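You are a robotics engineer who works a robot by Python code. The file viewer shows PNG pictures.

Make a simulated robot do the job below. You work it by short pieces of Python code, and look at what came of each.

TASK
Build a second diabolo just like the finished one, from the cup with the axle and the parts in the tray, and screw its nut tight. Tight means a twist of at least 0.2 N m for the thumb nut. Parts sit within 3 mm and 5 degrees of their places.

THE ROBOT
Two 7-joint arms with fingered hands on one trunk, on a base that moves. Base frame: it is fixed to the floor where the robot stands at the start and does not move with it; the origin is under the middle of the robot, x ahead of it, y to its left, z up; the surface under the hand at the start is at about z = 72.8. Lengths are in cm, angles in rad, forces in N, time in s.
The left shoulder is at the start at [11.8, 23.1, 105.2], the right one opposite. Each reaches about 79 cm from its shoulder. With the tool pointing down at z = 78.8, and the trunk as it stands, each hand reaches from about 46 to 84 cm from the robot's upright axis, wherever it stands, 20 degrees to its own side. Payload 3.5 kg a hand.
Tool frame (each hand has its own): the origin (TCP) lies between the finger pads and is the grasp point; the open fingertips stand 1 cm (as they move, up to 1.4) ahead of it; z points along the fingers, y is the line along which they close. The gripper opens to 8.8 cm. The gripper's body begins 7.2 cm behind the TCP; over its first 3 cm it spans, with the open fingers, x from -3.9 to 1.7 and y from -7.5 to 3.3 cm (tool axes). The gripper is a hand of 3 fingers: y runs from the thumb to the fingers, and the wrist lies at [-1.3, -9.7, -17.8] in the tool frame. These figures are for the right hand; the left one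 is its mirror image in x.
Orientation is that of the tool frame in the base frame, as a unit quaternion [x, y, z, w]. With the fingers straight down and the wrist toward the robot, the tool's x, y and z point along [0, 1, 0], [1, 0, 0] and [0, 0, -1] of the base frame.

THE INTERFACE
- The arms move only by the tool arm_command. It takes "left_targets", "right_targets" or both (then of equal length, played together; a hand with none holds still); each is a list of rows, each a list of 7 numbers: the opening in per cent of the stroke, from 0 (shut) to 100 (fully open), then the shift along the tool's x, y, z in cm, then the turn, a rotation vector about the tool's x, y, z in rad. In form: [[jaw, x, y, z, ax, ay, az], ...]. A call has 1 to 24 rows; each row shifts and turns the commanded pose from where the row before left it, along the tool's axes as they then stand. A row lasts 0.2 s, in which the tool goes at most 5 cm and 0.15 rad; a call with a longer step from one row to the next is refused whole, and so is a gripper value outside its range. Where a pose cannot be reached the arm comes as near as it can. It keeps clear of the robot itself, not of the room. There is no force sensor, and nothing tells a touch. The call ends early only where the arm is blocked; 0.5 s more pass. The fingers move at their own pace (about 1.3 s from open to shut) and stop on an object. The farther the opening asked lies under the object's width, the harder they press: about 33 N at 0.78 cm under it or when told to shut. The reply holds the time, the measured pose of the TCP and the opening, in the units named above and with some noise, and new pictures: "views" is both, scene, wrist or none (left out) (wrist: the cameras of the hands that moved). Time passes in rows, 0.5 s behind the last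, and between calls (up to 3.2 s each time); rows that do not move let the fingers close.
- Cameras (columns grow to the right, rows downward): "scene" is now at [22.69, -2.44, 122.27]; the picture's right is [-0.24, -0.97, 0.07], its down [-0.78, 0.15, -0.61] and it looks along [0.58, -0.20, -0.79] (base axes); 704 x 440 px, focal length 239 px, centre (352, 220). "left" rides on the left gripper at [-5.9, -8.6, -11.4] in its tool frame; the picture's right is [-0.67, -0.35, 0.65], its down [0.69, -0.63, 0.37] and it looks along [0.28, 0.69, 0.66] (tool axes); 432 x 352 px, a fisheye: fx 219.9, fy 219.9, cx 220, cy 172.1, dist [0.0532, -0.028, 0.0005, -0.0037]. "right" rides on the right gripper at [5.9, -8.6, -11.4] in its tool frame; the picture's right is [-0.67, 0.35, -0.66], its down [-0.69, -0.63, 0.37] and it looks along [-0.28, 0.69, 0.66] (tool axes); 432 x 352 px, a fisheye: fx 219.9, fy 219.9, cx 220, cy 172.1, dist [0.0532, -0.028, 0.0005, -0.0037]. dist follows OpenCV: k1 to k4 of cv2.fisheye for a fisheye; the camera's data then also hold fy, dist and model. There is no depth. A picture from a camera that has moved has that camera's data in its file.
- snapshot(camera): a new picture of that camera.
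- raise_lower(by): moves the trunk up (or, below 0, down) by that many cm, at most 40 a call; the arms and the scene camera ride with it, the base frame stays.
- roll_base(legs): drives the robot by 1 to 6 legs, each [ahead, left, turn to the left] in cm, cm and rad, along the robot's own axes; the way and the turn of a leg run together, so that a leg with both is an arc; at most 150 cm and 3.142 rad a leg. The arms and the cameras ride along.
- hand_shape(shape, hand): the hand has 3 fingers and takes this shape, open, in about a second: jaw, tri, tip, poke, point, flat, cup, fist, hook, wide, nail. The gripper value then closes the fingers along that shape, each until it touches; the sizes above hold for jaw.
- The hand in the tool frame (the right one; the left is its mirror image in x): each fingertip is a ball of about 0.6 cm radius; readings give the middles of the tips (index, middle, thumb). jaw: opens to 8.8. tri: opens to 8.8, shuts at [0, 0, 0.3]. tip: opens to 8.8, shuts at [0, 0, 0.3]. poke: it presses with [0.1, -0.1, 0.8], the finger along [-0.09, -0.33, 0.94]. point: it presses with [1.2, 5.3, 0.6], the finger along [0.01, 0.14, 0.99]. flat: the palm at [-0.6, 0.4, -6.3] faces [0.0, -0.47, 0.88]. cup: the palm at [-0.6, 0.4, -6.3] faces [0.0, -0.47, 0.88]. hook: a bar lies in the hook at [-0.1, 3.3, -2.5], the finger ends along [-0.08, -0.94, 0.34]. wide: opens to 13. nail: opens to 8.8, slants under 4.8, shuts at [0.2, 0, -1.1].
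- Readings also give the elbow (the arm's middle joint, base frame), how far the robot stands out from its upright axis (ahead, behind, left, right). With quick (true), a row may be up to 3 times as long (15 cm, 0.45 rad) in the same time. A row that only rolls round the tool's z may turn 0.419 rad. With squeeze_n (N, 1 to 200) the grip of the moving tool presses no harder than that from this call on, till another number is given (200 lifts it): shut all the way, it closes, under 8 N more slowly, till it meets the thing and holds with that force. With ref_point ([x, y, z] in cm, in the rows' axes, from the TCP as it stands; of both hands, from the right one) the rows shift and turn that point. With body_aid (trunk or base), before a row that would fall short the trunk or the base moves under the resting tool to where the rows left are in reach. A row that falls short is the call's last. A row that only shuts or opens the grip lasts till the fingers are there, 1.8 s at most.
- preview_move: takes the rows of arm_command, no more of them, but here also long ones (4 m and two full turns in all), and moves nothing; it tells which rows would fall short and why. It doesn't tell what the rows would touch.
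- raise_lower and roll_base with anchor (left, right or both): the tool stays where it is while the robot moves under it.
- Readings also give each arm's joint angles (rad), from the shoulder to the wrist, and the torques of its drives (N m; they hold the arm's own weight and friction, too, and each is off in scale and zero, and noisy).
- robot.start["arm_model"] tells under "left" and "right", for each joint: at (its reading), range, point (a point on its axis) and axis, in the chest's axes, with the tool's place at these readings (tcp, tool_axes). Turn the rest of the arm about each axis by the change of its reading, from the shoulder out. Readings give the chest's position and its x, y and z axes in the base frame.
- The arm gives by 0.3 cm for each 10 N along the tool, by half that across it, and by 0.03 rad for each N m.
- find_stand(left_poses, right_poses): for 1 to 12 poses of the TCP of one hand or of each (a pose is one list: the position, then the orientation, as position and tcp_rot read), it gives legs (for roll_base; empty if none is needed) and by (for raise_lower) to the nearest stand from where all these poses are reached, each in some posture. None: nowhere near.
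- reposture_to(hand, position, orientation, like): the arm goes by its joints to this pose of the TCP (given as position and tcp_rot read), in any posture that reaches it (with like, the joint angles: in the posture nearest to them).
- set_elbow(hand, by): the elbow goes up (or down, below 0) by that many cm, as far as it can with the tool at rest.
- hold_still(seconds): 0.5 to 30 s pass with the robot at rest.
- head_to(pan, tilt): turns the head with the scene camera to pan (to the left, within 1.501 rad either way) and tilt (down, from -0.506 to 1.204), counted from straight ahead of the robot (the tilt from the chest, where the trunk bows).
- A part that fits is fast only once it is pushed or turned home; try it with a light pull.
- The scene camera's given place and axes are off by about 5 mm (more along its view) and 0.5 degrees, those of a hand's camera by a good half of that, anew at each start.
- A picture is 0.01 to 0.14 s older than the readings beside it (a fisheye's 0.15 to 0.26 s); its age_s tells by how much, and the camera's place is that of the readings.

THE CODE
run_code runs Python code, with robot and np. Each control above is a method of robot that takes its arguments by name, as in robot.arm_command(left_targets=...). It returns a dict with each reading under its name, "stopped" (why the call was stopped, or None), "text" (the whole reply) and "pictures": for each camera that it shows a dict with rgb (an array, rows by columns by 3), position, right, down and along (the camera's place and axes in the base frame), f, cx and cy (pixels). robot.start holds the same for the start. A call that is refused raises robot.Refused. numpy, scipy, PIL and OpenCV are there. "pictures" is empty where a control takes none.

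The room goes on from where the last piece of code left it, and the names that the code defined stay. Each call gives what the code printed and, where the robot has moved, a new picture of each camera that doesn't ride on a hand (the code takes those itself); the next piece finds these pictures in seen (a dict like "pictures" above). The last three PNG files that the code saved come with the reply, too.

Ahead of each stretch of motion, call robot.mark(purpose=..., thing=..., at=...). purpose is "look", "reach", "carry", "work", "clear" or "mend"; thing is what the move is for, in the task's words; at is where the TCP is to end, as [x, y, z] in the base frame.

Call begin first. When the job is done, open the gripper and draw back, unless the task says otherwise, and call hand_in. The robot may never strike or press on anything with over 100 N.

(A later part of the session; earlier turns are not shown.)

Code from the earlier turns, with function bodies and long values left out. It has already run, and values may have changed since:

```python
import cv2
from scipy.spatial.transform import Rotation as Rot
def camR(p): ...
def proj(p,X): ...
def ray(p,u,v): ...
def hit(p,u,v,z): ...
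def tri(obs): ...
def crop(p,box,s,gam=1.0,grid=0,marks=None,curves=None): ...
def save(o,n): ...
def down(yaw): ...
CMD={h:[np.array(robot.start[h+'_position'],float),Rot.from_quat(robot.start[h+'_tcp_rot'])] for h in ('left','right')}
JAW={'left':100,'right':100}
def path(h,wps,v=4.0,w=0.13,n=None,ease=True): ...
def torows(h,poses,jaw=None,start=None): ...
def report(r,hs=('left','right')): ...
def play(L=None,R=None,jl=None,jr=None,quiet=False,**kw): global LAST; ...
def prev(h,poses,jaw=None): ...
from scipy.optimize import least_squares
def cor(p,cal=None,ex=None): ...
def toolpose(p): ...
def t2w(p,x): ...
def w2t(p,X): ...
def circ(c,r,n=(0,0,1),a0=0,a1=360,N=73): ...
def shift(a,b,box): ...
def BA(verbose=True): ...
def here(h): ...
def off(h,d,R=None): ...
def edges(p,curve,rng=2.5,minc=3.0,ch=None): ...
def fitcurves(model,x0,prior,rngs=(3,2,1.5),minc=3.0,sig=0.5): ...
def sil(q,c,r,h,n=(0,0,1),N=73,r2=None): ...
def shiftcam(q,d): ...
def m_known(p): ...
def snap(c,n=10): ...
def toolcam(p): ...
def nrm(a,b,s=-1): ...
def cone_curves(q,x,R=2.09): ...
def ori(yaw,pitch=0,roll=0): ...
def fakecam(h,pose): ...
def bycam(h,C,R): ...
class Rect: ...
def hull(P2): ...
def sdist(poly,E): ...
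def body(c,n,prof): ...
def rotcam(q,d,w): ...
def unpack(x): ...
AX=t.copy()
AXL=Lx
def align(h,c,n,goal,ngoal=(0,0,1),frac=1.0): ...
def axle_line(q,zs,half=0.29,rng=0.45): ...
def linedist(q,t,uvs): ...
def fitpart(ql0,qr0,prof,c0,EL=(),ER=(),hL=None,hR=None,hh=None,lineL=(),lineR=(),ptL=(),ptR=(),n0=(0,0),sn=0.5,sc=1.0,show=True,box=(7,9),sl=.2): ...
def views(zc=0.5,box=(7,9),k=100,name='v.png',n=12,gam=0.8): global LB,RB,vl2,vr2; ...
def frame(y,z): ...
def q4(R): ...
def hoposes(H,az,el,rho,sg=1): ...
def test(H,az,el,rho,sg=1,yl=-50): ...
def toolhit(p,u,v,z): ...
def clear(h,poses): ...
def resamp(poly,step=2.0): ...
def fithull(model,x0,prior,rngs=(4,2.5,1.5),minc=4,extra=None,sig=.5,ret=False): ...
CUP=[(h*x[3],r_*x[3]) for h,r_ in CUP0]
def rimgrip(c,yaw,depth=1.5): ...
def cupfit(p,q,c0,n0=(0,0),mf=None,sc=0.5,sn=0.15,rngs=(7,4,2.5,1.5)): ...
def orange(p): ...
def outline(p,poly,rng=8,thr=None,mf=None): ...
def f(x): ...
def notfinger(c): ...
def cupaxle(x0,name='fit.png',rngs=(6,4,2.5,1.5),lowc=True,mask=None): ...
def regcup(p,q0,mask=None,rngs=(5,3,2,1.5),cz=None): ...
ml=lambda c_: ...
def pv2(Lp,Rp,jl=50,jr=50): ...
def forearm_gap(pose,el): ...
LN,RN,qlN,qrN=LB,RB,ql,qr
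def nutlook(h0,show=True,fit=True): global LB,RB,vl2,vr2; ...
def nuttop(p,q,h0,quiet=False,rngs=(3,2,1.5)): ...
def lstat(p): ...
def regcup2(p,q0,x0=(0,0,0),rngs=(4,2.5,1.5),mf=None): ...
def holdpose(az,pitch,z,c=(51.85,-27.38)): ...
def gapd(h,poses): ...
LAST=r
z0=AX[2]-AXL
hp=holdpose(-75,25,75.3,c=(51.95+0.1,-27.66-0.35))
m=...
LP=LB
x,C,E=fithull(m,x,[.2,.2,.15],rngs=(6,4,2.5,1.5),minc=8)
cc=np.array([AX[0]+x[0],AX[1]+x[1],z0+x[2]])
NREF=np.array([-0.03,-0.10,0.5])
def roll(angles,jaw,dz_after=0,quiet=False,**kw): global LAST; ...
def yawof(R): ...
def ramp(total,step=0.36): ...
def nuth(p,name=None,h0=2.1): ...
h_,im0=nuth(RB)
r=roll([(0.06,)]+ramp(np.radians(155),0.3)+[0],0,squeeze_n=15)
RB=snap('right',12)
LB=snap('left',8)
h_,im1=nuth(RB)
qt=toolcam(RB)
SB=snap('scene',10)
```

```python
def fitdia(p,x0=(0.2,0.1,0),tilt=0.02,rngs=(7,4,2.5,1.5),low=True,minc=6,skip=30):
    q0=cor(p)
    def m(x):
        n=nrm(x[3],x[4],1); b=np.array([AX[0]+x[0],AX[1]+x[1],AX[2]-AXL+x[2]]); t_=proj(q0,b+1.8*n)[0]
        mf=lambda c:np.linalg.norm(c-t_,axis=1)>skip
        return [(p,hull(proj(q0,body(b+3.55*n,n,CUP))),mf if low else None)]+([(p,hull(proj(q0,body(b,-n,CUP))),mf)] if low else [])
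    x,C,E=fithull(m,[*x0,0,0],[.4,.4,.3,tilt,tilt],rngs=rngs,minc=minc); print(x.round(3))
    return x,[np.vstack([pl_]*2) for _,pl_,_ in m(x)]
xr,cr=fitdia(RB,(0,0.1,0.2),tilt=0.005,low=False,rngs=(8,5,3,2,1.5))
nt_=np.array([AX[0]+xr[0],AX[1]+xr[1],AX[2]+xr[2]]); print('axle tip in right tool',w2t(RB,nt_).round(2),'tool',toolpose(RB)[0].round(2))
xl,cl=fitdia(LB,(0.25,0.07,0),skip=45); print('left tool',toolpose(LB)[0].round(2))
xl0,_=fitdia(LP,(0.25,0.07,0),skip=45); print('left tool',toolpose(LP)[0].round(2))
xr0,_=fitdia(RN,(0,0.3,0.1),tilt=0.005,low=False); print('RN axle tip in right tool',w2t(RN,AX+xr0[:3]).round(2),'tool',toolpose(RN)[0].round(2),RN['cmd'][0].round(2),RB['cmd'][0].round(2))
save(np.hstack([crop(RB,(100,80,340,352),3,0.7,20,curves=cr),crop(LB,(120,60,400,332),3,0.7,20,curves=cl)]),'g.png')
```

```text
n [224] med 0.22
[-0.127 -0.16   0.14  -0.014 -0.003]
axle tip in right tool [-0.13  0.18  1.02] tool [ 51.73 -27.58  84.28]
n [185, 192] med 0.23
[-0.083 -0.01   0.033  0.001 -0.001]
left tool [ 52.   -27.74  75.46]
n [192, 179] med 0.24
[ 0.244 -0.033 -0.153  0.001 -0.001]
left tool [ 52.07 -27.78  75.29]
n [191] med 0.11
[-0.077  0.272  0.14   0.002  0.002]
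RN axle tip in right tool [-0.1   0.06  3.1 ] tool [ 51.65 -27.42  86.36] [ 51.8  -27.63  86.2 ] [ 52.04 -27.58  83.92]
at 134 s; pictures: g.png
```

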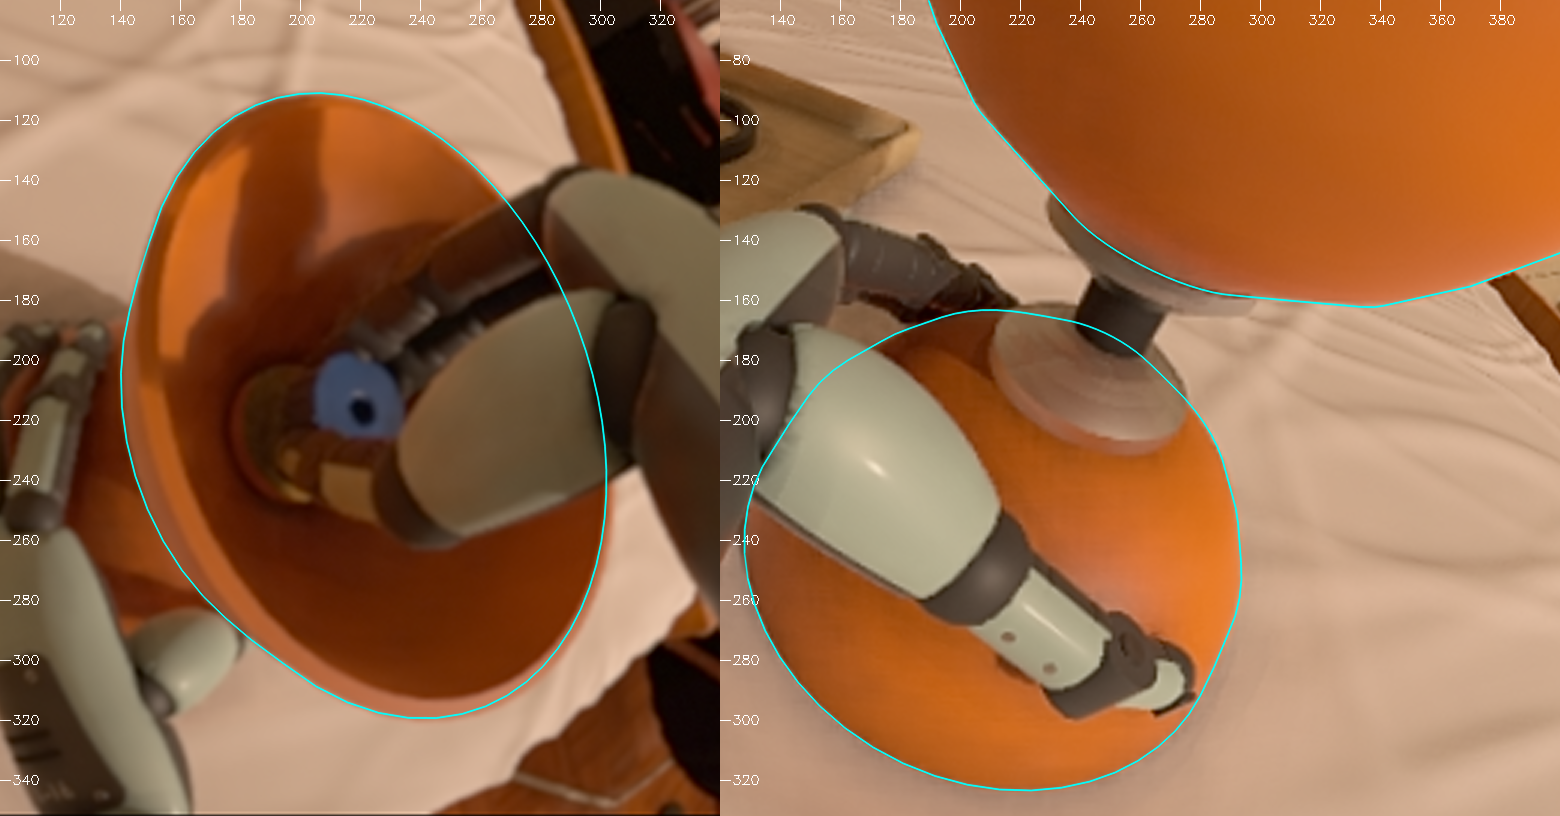

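```python
import inspect
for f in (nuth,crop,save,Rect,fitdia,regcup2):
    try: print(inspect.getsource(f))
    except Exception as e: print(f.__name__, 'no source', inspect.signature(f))
R1=snap('right',10); L1=snap('left',10); S1=snap('scene',10)
from PIL import Image
def up(p,k=2): return np.array(Image.fromarray(np.clip(p['rgb'],0,255).astype(np.uint8)).resize((p['rgb'].shape[1]*k,p['rgb'].shape[0]*k),Image.LANCZOS))
Image.fromarray(up(R1,3)).save('r1.png'); Image.fromarray(up(L1,3)).save('l1.png'); Image.fromarray(up(S1,2)).save('s1.png')
```

```text
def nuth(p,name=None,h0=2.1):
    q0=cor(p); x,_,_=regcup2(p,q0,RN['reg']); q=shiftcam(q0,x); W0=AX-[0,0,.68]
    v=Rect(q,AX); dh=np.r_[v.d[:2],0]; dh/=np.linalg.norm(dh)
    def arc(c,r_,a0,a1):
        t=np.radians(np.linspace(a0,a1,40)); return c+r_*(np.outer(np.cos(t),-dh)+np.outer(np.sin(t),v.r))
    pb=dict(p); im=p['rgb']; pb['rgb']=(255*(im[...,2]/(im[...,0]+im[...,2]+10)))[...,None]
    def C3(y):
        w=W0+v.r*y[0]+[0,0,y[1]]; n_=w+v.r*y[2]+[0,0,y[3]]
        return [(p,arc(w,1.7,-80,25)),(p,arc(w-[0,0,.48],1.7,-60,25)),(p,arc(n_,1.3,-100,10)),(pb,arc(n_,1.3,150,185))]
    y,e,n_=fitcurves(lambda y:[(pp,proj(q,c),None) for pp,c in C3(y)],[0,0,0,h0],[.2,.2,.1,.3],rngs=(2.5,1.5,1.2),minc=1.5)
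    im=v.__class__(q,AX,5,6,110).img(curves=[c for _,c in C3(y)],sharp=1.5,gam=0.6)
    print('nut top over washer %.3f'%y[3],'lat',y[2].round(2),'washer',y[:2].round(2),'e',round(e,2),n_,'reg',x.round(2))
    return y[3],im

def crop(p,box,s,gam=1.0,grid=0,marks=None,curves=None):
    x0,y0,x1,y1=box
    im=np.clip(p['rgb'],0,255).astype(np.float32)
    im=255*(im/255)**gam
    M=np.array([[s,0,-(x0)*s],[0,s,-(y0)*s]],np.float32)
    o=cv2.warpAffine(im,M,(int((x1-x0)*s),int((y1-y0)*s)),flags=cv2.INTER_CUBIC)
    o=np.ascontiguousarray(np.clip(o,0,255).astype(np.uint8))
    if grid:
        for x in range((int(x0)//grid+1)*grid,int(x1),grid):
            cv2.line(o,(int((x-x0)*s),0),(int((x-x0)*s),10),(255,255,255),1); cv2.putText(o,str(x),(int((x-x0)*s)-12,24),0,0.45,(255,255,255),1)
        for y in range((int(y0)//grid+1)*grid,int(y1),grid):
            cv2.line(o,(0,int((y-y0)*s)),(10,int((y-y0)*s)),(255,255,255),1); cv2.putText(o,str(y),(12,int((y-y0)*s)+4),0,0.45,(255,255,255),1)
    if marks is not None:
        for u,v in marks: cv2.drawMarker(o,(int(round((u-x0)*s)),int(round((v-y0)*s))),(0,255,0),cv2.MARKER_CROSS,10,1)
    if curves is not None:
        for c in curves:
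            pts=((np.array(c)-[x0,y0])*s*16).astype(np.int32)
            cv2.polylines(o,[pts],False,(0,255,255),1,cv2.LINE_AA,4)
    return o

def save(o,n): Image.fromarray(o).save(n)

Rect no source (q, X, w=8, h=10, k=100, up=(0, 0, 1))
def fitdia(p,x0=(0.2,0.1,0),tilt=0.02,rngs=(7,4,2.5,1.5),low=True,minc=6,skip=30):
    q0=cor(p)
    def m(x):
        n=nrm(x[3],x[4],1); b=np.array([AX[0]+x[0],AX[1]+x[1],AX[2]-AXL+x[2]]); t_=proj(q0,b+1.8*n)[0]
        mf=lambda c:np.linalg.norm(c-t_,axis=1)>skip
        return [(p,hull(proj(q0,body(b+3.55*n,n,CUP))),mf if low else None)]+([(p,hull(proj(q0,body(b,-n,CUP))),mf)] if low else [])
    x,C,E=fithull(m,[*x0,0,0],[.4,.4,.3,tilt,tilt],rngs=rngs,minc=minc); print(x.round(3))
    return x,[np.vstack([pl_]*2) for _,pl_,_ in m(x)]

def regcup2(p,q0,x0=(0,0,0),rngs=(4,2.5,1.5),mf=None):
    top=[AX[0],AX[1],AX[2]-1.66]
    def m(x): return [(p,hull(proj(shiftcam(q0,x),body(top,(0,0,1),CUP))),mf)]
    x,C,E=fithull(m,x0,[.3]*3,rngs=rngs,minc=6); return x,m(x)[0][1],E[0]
at 134 s; pictures: r1.png, l1.png, s1.png
```

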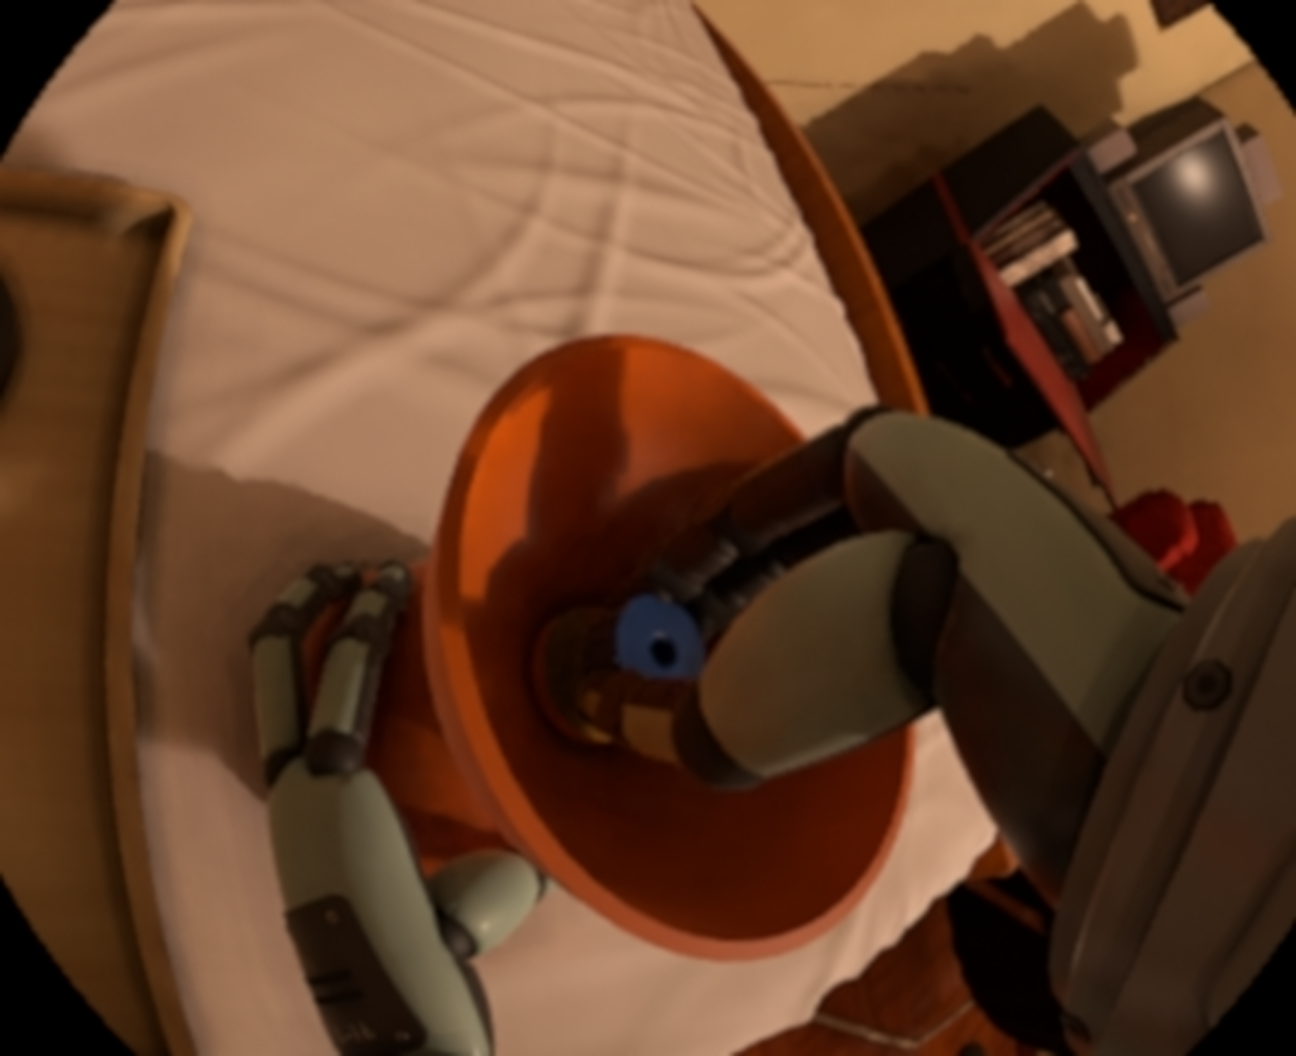

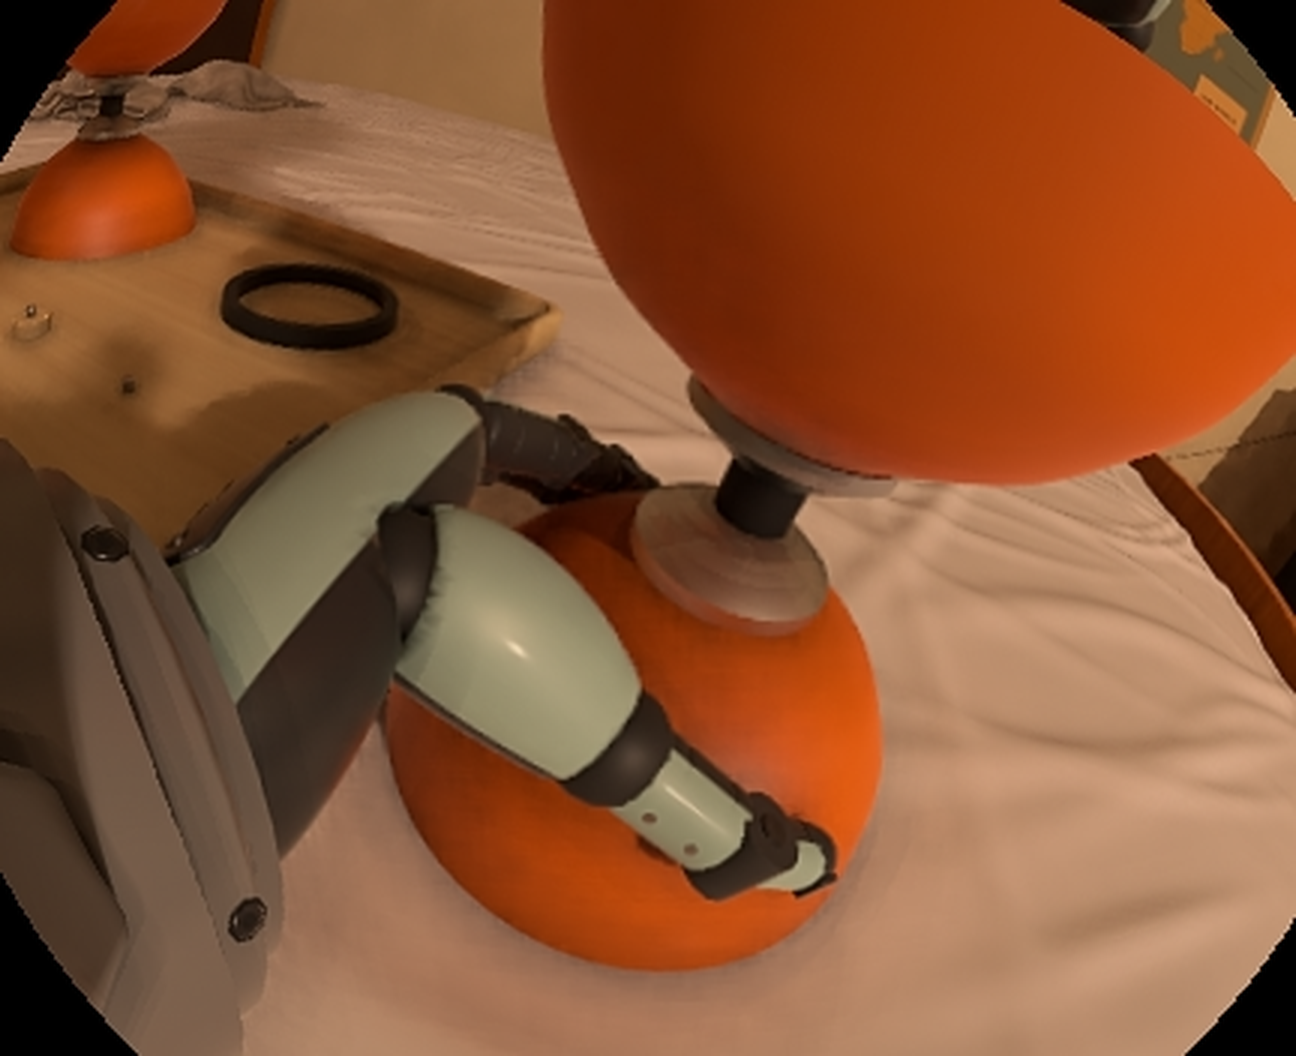

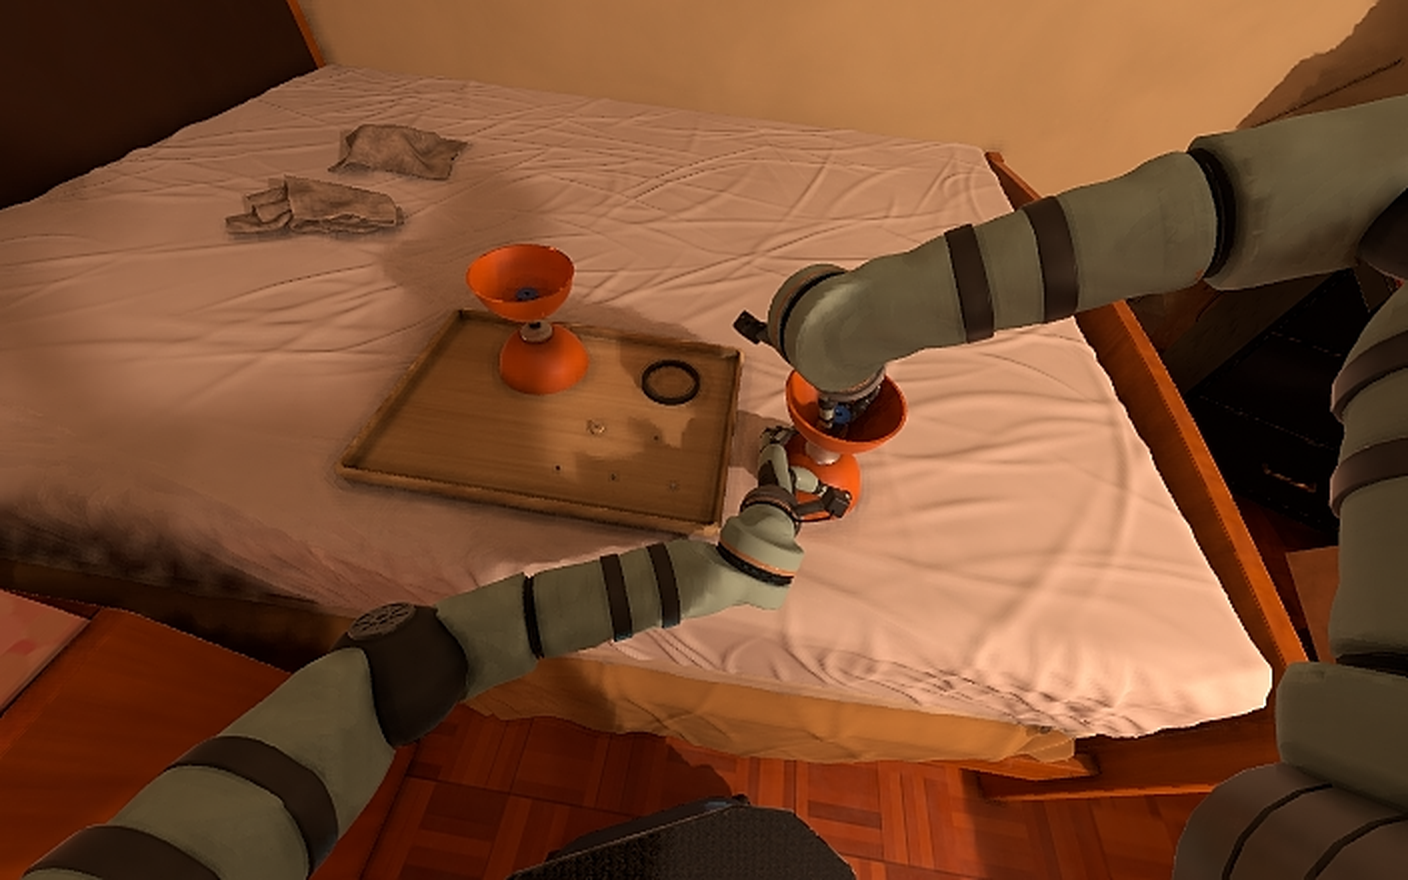

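```python
a=crop(R1,(165,165,265,265),7,0.55,grid=10); b=crop(RN,(165,165,265,265),7,0.55,grid=10)
save(np.hstack([b,a]),'a.png')
save(crop(S1,(390,180,460,250),12,0.6,grid=10),'b.png')
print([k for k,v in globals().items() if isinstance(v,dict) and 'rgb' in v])
```

```text
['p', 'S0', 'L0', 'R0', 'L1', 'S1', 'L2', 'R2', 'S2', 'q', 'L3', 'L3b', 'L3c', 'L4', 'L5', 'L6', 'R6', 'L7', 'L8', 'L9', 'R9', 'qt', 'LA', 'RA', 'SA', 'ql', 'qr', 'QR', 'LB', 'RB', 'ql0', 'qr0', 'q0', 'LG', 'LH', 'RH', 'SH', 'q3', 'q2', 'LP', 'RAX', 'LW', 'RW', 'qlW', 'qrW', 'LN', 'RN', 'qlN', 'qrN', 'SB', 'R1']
at 134 s; pictures: a.png, b.png
```

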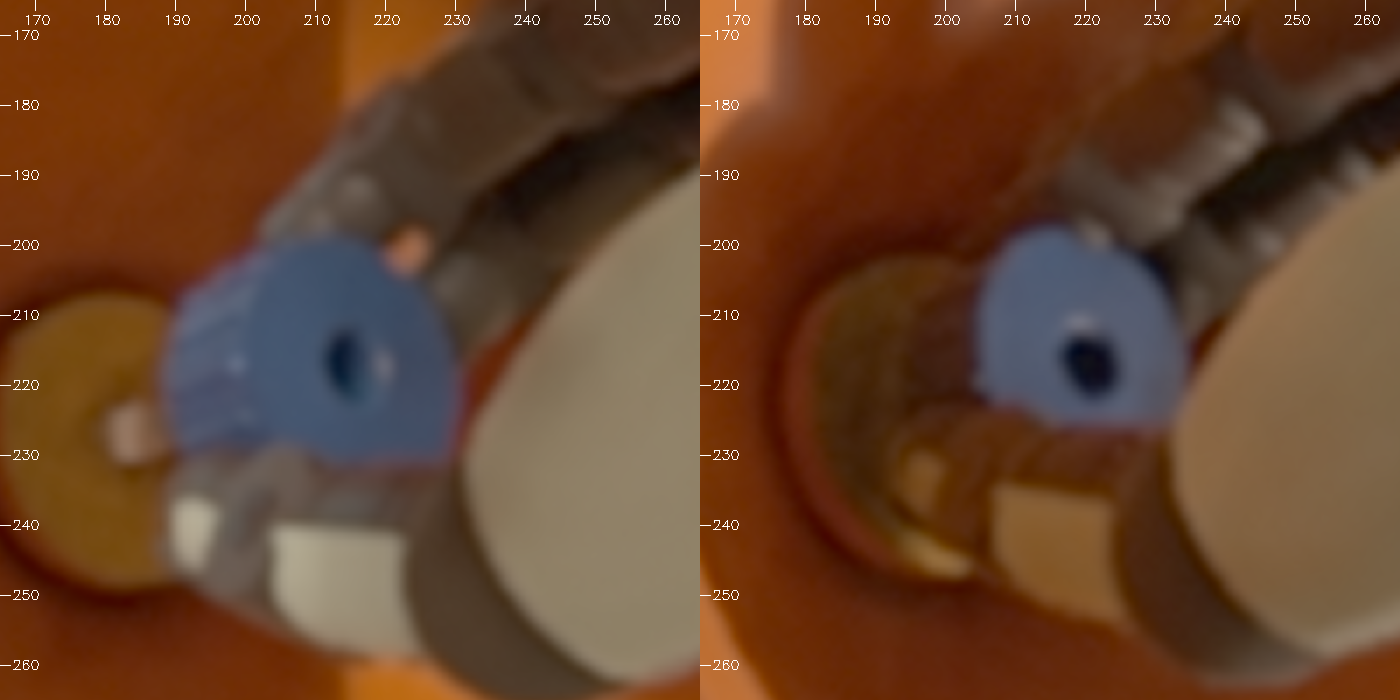

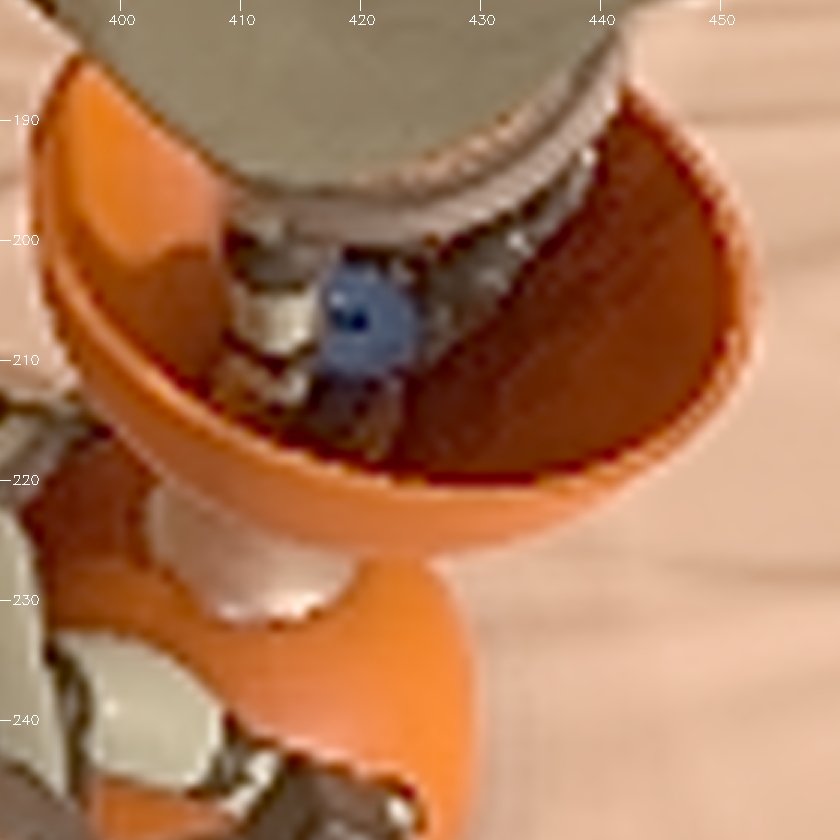

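```python
robot.mark(purpose='work',thing='thumb nut',at=(CMD['right'][0]+[0,0,.35]).tolist())
r=roll([(-0.18,),(-0.17,),0.0],0,squeeze_n=15)
R2=snap('right',10); L2=snap('left',10)
a=crop(R1,(165,165,265,265),7,0.55,grid=10); b=crop(R2,(165,165,265,265),7,0.55,grid=10)
save(np.hstack([a,b]),'a.png')
def gray(p): return cv2.cvtColor(np.clip(p['rgb'],0,255).astype(np.float32),cv2.COLOR_RGB2GRAY)
def shift(p,q,box):
    x0,y0,x1,y1=box; A=np.sqrt(gray(p)+1); B=np.sqrt(gray(q)+1); m=np.zeros(A.shape,np.uint8); m[y0:y1,x0:x1]=1
    T=A[y0:y1,x0:x1]; res=cv2.matchTemplate(B[y0-8:y1+8,x0-8:x1+8],T,cv2.TM_CCOEFF_NORMED); _,mx,_,(i,j)=cv2.minMaxLoc(res)
    W=np.array([[1,0,x0+i-8],[0,1,y0+j-8]],np.float32)
    try: cc,W=cv2.findTransformECC(T,B,W,cv2.MOTION_TRANSLATION,(3,100,1e-6),None,1)
    except Exception as e: cc=-1
    return (W[:,2]-[x0,y0]).round(2),round(cc,3)
for n_,bx in dict(hole=(213,208,228,223),washer=(172,200,192,246),rim=(160,105,240,140),rim2=(215,300,290,328),leftfing=(80,185,135,260),thumb=(240,180,320,250)).items(): print(n_,shift(R1,R2,bx))
print('left cam upper cup',shift(L1,L2,(220,110,310,215)),'lower',shift(L1,L2,(170,290,300,335)))
```

```text
right pos [ 51.76 -27.6   84.22] err [-0.27 -0.02 -0.05] rot err [0.001 0.002 0.001] gap 1.04 q [2.238, 1.183, -2.094, 2.087, 1.869, -1.775, 3.009]
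t 134.4 stopped None
yaw -65.0 tips [[0.46, 1.01, 0.33], [-0.91, 1.02, 0.42], [0.05, -1.27, 0.2]] tau [13.73, 0.96, 6.4, -1.68, -0.51, -0.63, 0.08] elbow [33.84, -40.08, 117.16] | left [51.98, -27.88, 75.47] [[-0.51, 4.85, 0.18], [0.94, 5.77, -0.12], [-0.11, -5.69, -0.31]] [-0.04, -0.12, -0.06]
hole (array([-1.14,  1.33]), 0.996)
washer (array([-1.14,  1.01]), 0.98)
rim (array([-0.17,  0.81]), 0.993)
rim2 (array([-3.37,  1.31]), 0.981)
leftfing (array([-0.85,  0.32]), 0.994)
thumb (array([-0.13,  0.11]), 0.995)
left cam upper cup (array([-0.47,  0.17]), 0.997) lower (array([-0.16,  0.26]), 0.997)
at 134 s; pictures: scene, a.png
```

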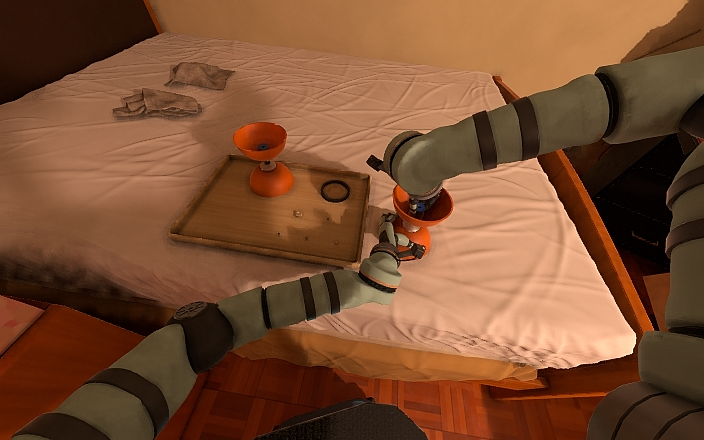

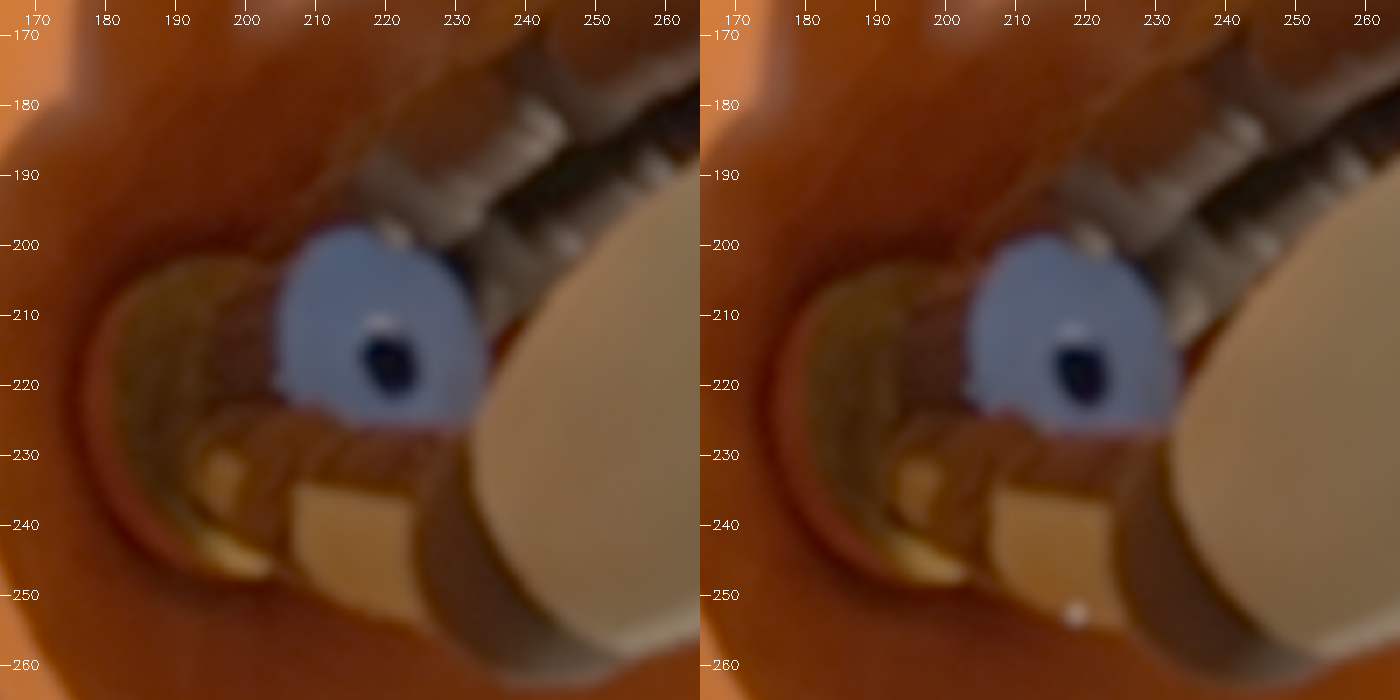

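```python
robot.mark(purpose='work',thing='thumb nut',at=CMD['right'][0].tolist())
r=roll([0.0,0.0],[42,42],squeeze_n=15)
R3=snap('right',10); L3_=snap('left',10)
a=crop(R2,(165,165,265,265),7,0.55,grid=10); b=crop(R3,(165,165,265,265),7,0.55,grid=10)
save(np.hstack([a,b]),'a.png'); Image.fromarray(up(R3,2)).save('b.png')
for n_,bx in dict(hole=(213,208,228,223),washer=(172,200,192,226),rim=(160,105,240,140),leftfing=(80,185,135,260)).items(): print(n_,shift(R2,R3,bx))
```

```text
right pos [ 51.8  -27.52  84.38] err [-0.23  0.06  0.11] rot err [0.001 0.002 0.001] gap 3.81 q [2.241, 1.183, -2.093, 2.086, 1.874, -1.777, 3.005]
t 136.0 stopped None
yaw -65.0 tips [[0.56, 2.52, 0.24], [-0.87, 2.5, 0.29], [-0.02, -2.5, 0.21]] tau [11.35, 1.0, 4.81, -1.71, -0.27, -0.28, 0.03] elbow [33.56, -40.35, 117.46] | left [51.98, -27.9, 75.43] [[-0.51, 4.85, 0.18], [0.81, 5.75, -0.07], [-0.11, -5.69, -0.31]] [-0.11, -0.1, -0.11]
hole (array([-1.82, -0.05]), 0.995)
washer (array([-0.99,  0.36]), 0.926)
rim (array([1.02, 1.24]), 0.903)
leftfing (array([0.14, 0.42]), 0.988)
at 136 s; pictures: scene, a.png, b.png
```

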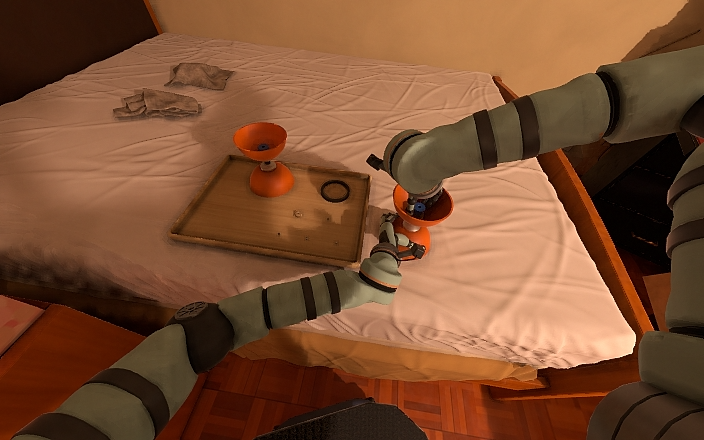

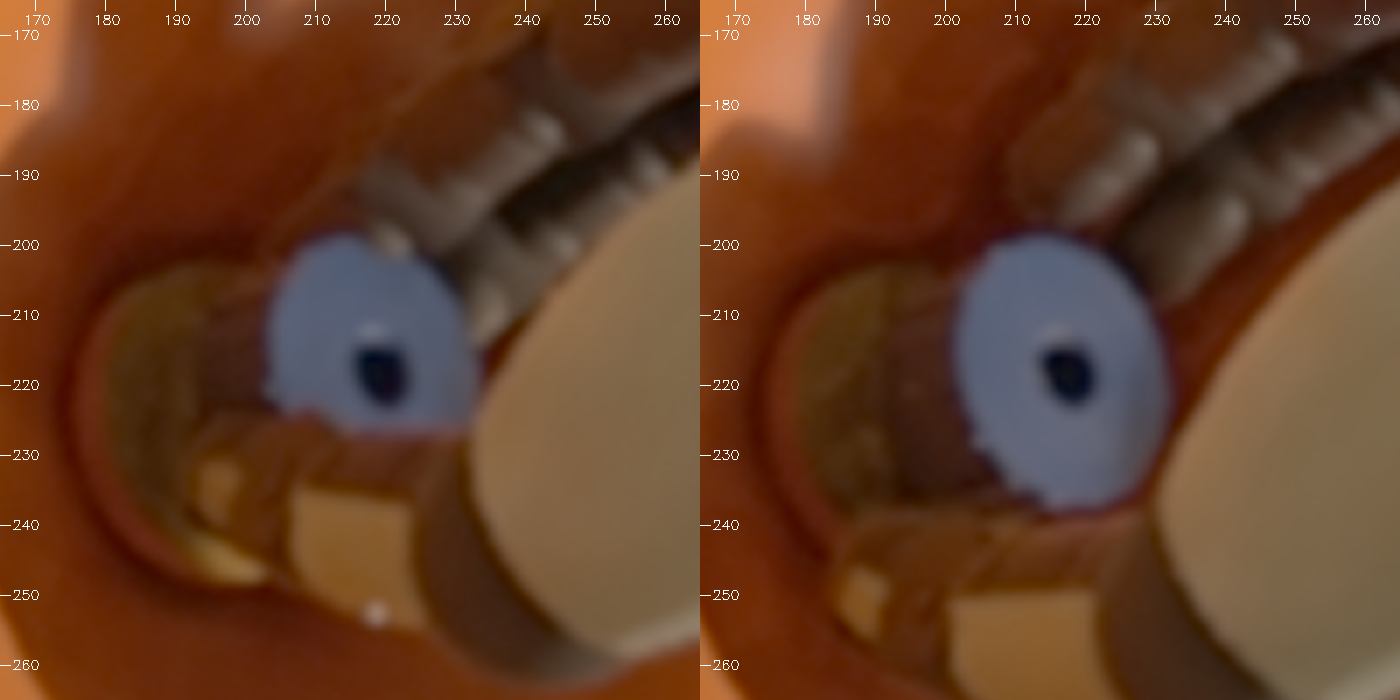

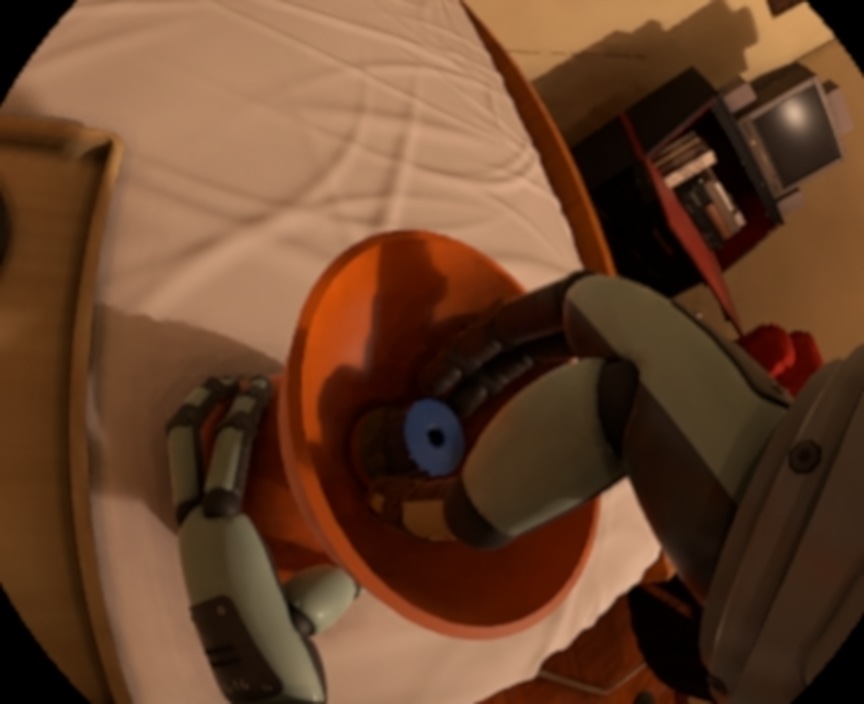

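```python
def nutfit(p,x0=(-0.03,0.0,-0.45,2.2),a=(0,360),wa=None,show=True):
    """nut top (x,y,z) in the tool frame and its height over the washer"""
    q=toolcam(p); im=p['rgb'].astype(float)
    pb=dict(p); pb['rgb']=(255*(im[...,2]/(im[...,0]+im[...,2]+10)))[...,None]
    dc=q['position'][:2]/np.linalg.norm(q['position'][:2]); e1=np.r_[dc,0]; e2=np.r_[-dc[1],dc[0],0]
    def arc(c,r_,a0,a1,N=50):
        t=np.radians(np.linspace(a0,a1,N)); return np.array(c)+r_*(np.outer(np.cos(t),e1)+np.outer(np.sin(t),e2))
    def C(y):
        c=np.array(y[:3]); w=c+[0,0,y[3]]
        return [(pb,arc(c,1.3,90,270)),(p,arc(c,1.3,-90,90)),(p,arc(w,1.7,-15,85)),(p,arc(w+[0,0,.48],1.7,-15,60))]
    y,e,n=fitcurves(lambda y:[(pp,proj(q,c),None) for pp,c in C(y)],x0,[.3,.3,.3,.4],rngs=(3,2,1.3),minc=1.0)
    print('nut top in tool',y[:3].round(2),'over washer %.2f'%y[3],'e %.2f'%e,n)
    return y,crop(p,(165,175,255,265),8,0.5,grid=10,curves=[proj(q,c) for _,c in C(y)])
y,im=nutfit(R3); 
q=toolcam(R3); print(q['position'])
save(np.hstack([crop(R3,(165,175,255,265),8,0.5,grid=10),im]),'a.png')
```

```text
nut top in tool [-0.03 -0.26 -0.83] over washer 2.10 e 0.37 188
[  5.92942178  -8.14766685 -11.25426832]
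at 136 s; pictures: a.png
```

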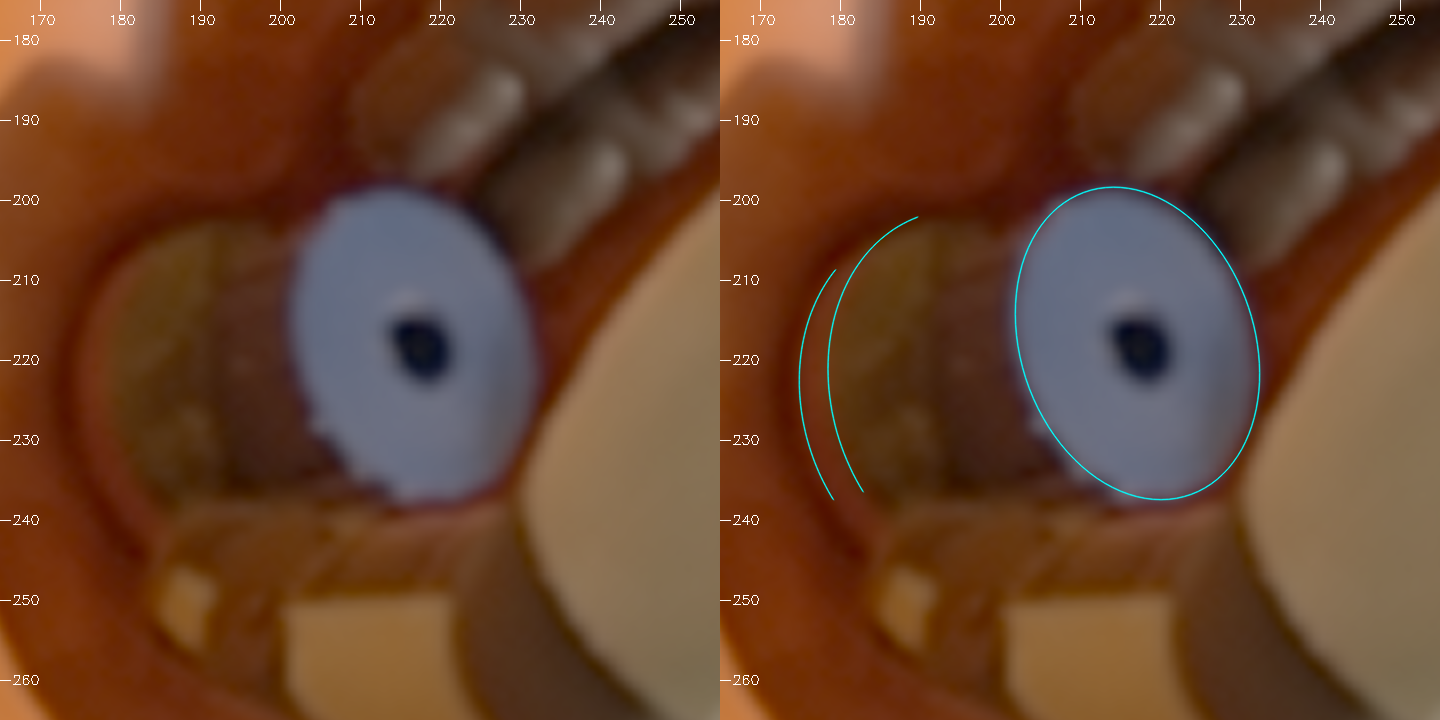

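```python
rows=[[42,0,0,0,0,0,a] for a in ramp(-np.radians(185),0.41)]
print(len(rows),max(abs(r_[6]) for r_ in rows))
pv=robot.preview_move(right_targets=rows); print(pv['text'][:800])
```

```text
9 0.4036073895236887
every row is in reach
right fingertips at the last pose, as now bent (base frame): [[50.2, -25.6, 84.1], [51.4, -24.9, 84.1], [53.1, -29.7, 84.2]]
at 136 s; pictures: scene
```

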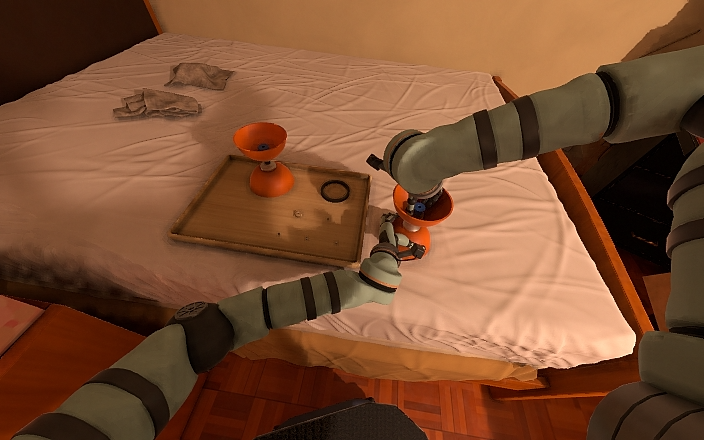

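```python
r=roll(ramp(-np.radians(185),0.41),42,squeeze_n=15)
R4=snap('right',10); L4_=snap('left',10)
y,im=nutfit(R4)
save(np.hstack([crop(R4,(165,175,255,265),8,0.5,grid=10),im]),'a.png'); Image.fromarray(up(R4,2)).save('b.png')
print('left cam upper cup',shift(L3_,L4_,(220,110,310,215)),'lower',shift(L3_,L4_,(170,290,300,335)))
```

```text
right pos [ 51.65 -27.4   84.51] err [-0.24  0.03  0.24] rot err [ 0.003 -0.002 -0.004] gap 3.78 q [1.569, 1.333, -1.335, 1.508, 2.852, -1.721, -1.147]
t 138.4 stopped None
yaw 120.0 tips [[0.56, 2.52, 0.24], [-0.87, 2.5, 0.29], [-0.02, -2.5, 0.21]] tau [12.05, 4.75, 5.82, -0.86, 0.26, 0.02, 0.03] elbow [31.03, -46.56, 107.07] | left [51.96, -27.87, 75.45] [[-0.51, 4.85, 0.18], [0.81, 5.75, -0.07], [-0.09, -5.62, -0.2]] [0.12, -0.02, -0.13]
nut top in tool [ 0.02 -0.09 -0.53] over washer 2.59 e 0.50 110
left cam upper cup (array([0.08, 0.63]), 0.996) lower (array([ 0.47, -0.97]), 0.978)
at 138 s; pictures: scene, a.png, b.png
```

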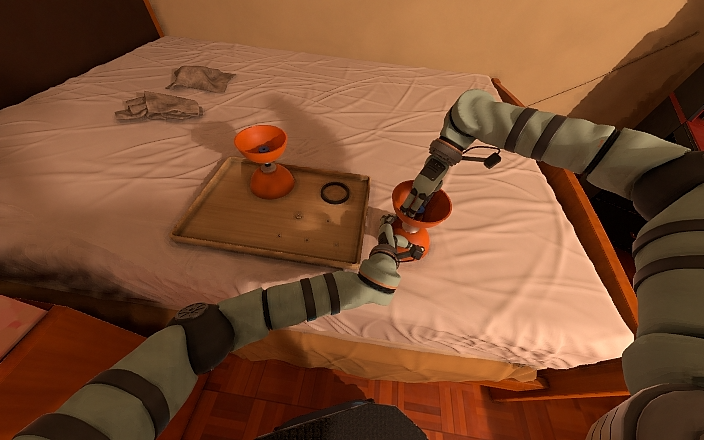

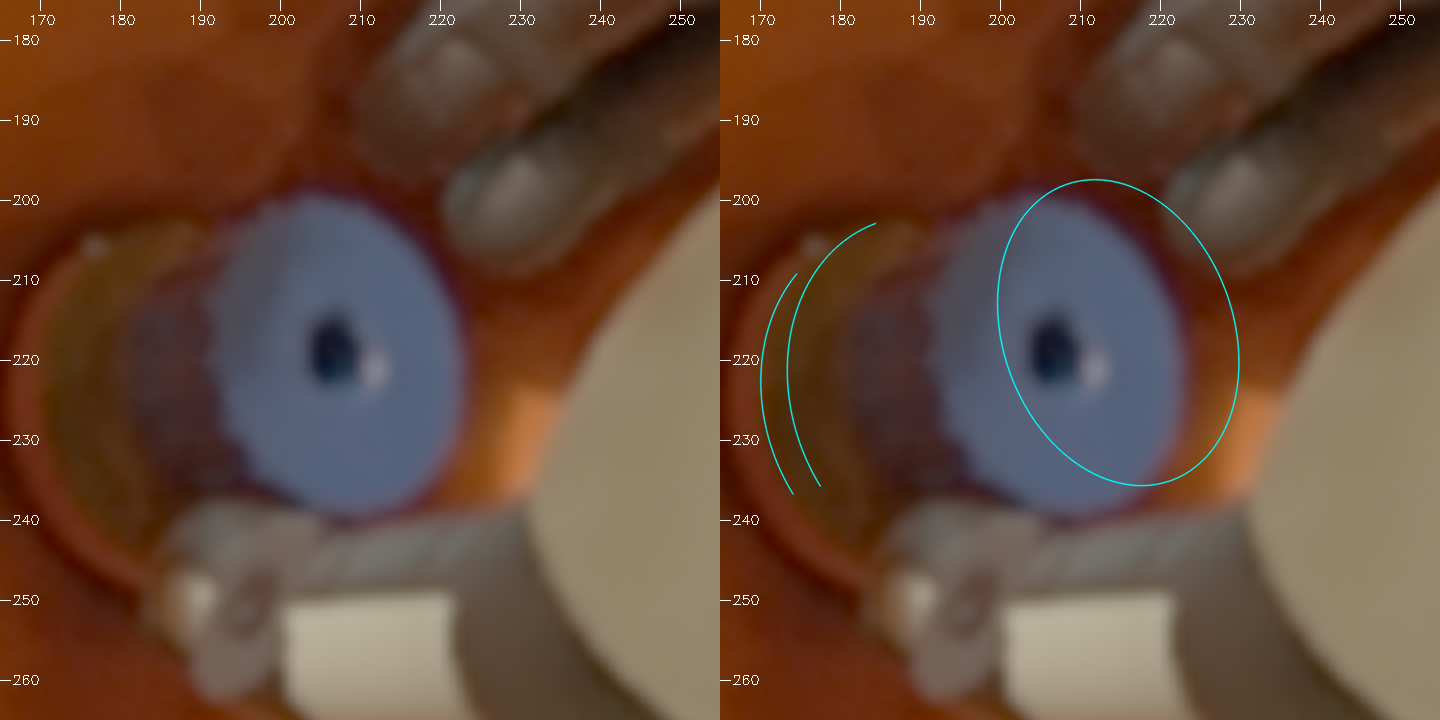

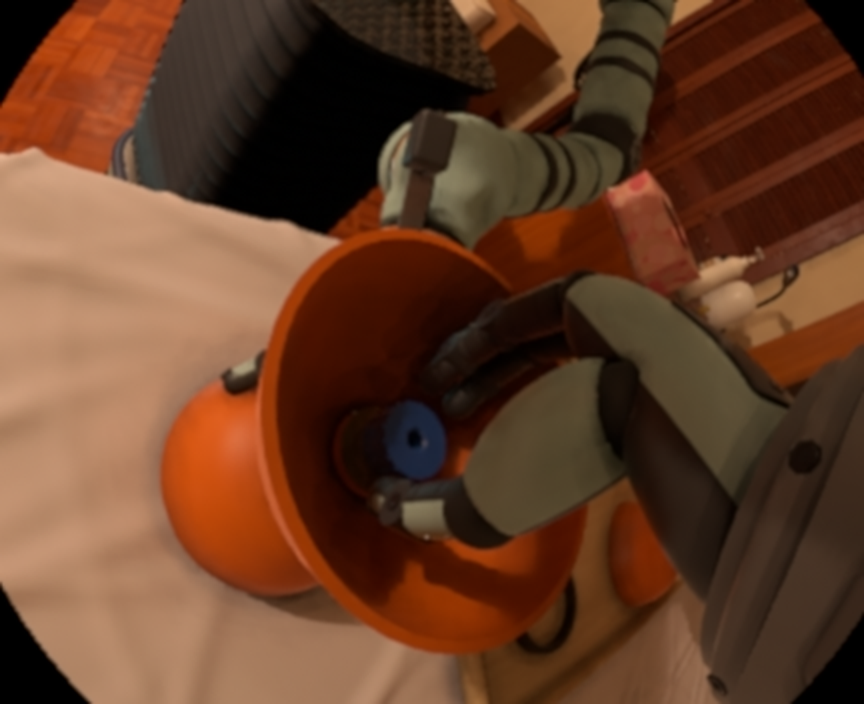

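```python
y4,im=nutfit(R4,(0.4,-0.45,-0.45,2.1))
y3,_=nutfit(R3)
save(im,'a.png')
def cen(p,y): return proj(toolcam(p),y[:3])[0]
c3,c4=cen(R3,y3),cen(R4,y4); print(c3,c4)
for p,y in ((R3,y3),(R4,y4)):
    t,T=toolpose(p); print('toolpose',t.round(2),'read',p['read'][0],'cmd',p['cmd'][0].round(2),'nut world',t2w(p,y[:3]).round(2),'via read',(p['read'][0]+p['read'][1].apply(y[:3])).round(2),'via cmd',(p['cmd'][0]+p['cmd'][1].apply(y[:3])).round(2))
def tri2(key):
    def f(X):
        out=[]
        for p,c in ((R3,c3),(R4,c4)):
            t,T=p[key] if key else toolpose(p); out+=list(proj(toolcam(p),T.inv().apply(X-t))[0]-c)
        return out
    s=least_squares(f,[51.8,-27.6,84.8]); print(key,s.x.round(2),s.fun.round(2))
    for p in (R3,R4):
        t,T=p[key] if key else toolpose(p); print('   in tool',T.inv().apply(s.x-t).round(2))
    return s.x
for k in (None,'read','cmd'): tri2(k)
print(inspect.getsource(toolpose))
```

```text
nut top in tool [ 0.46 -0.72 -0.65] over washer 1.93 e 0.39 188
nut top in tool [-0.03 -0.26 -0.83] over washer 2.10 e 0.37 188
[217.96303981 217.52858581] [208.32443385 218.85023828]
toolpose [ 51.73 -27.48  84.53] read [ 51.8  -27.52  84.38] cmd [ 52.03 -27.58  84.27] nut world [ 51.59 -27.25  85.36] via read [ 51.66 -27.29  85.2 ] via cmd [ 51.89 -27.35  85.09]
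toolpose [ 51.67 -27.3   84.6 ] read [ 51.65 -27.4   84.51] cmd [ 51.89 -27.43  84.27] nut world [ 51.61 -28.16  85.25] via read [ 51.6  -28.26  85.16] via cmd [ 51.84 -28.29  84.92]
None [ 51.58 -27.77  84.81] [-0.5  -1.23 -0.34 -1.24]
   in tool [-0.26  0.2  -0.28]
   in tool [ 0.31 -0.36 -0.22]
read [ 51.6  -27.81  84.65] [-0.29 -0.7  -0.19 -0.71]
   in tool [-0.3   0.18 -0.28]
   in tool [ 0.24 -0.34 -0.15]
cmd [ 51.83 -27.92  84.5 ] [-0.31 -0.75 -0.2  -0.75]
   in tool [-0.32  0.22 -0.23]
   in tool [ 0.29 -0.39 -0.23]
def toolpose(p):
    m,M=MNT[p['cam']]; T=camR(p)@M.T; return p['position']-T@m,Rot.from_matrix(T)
at 138 s; pictures: a.png
```

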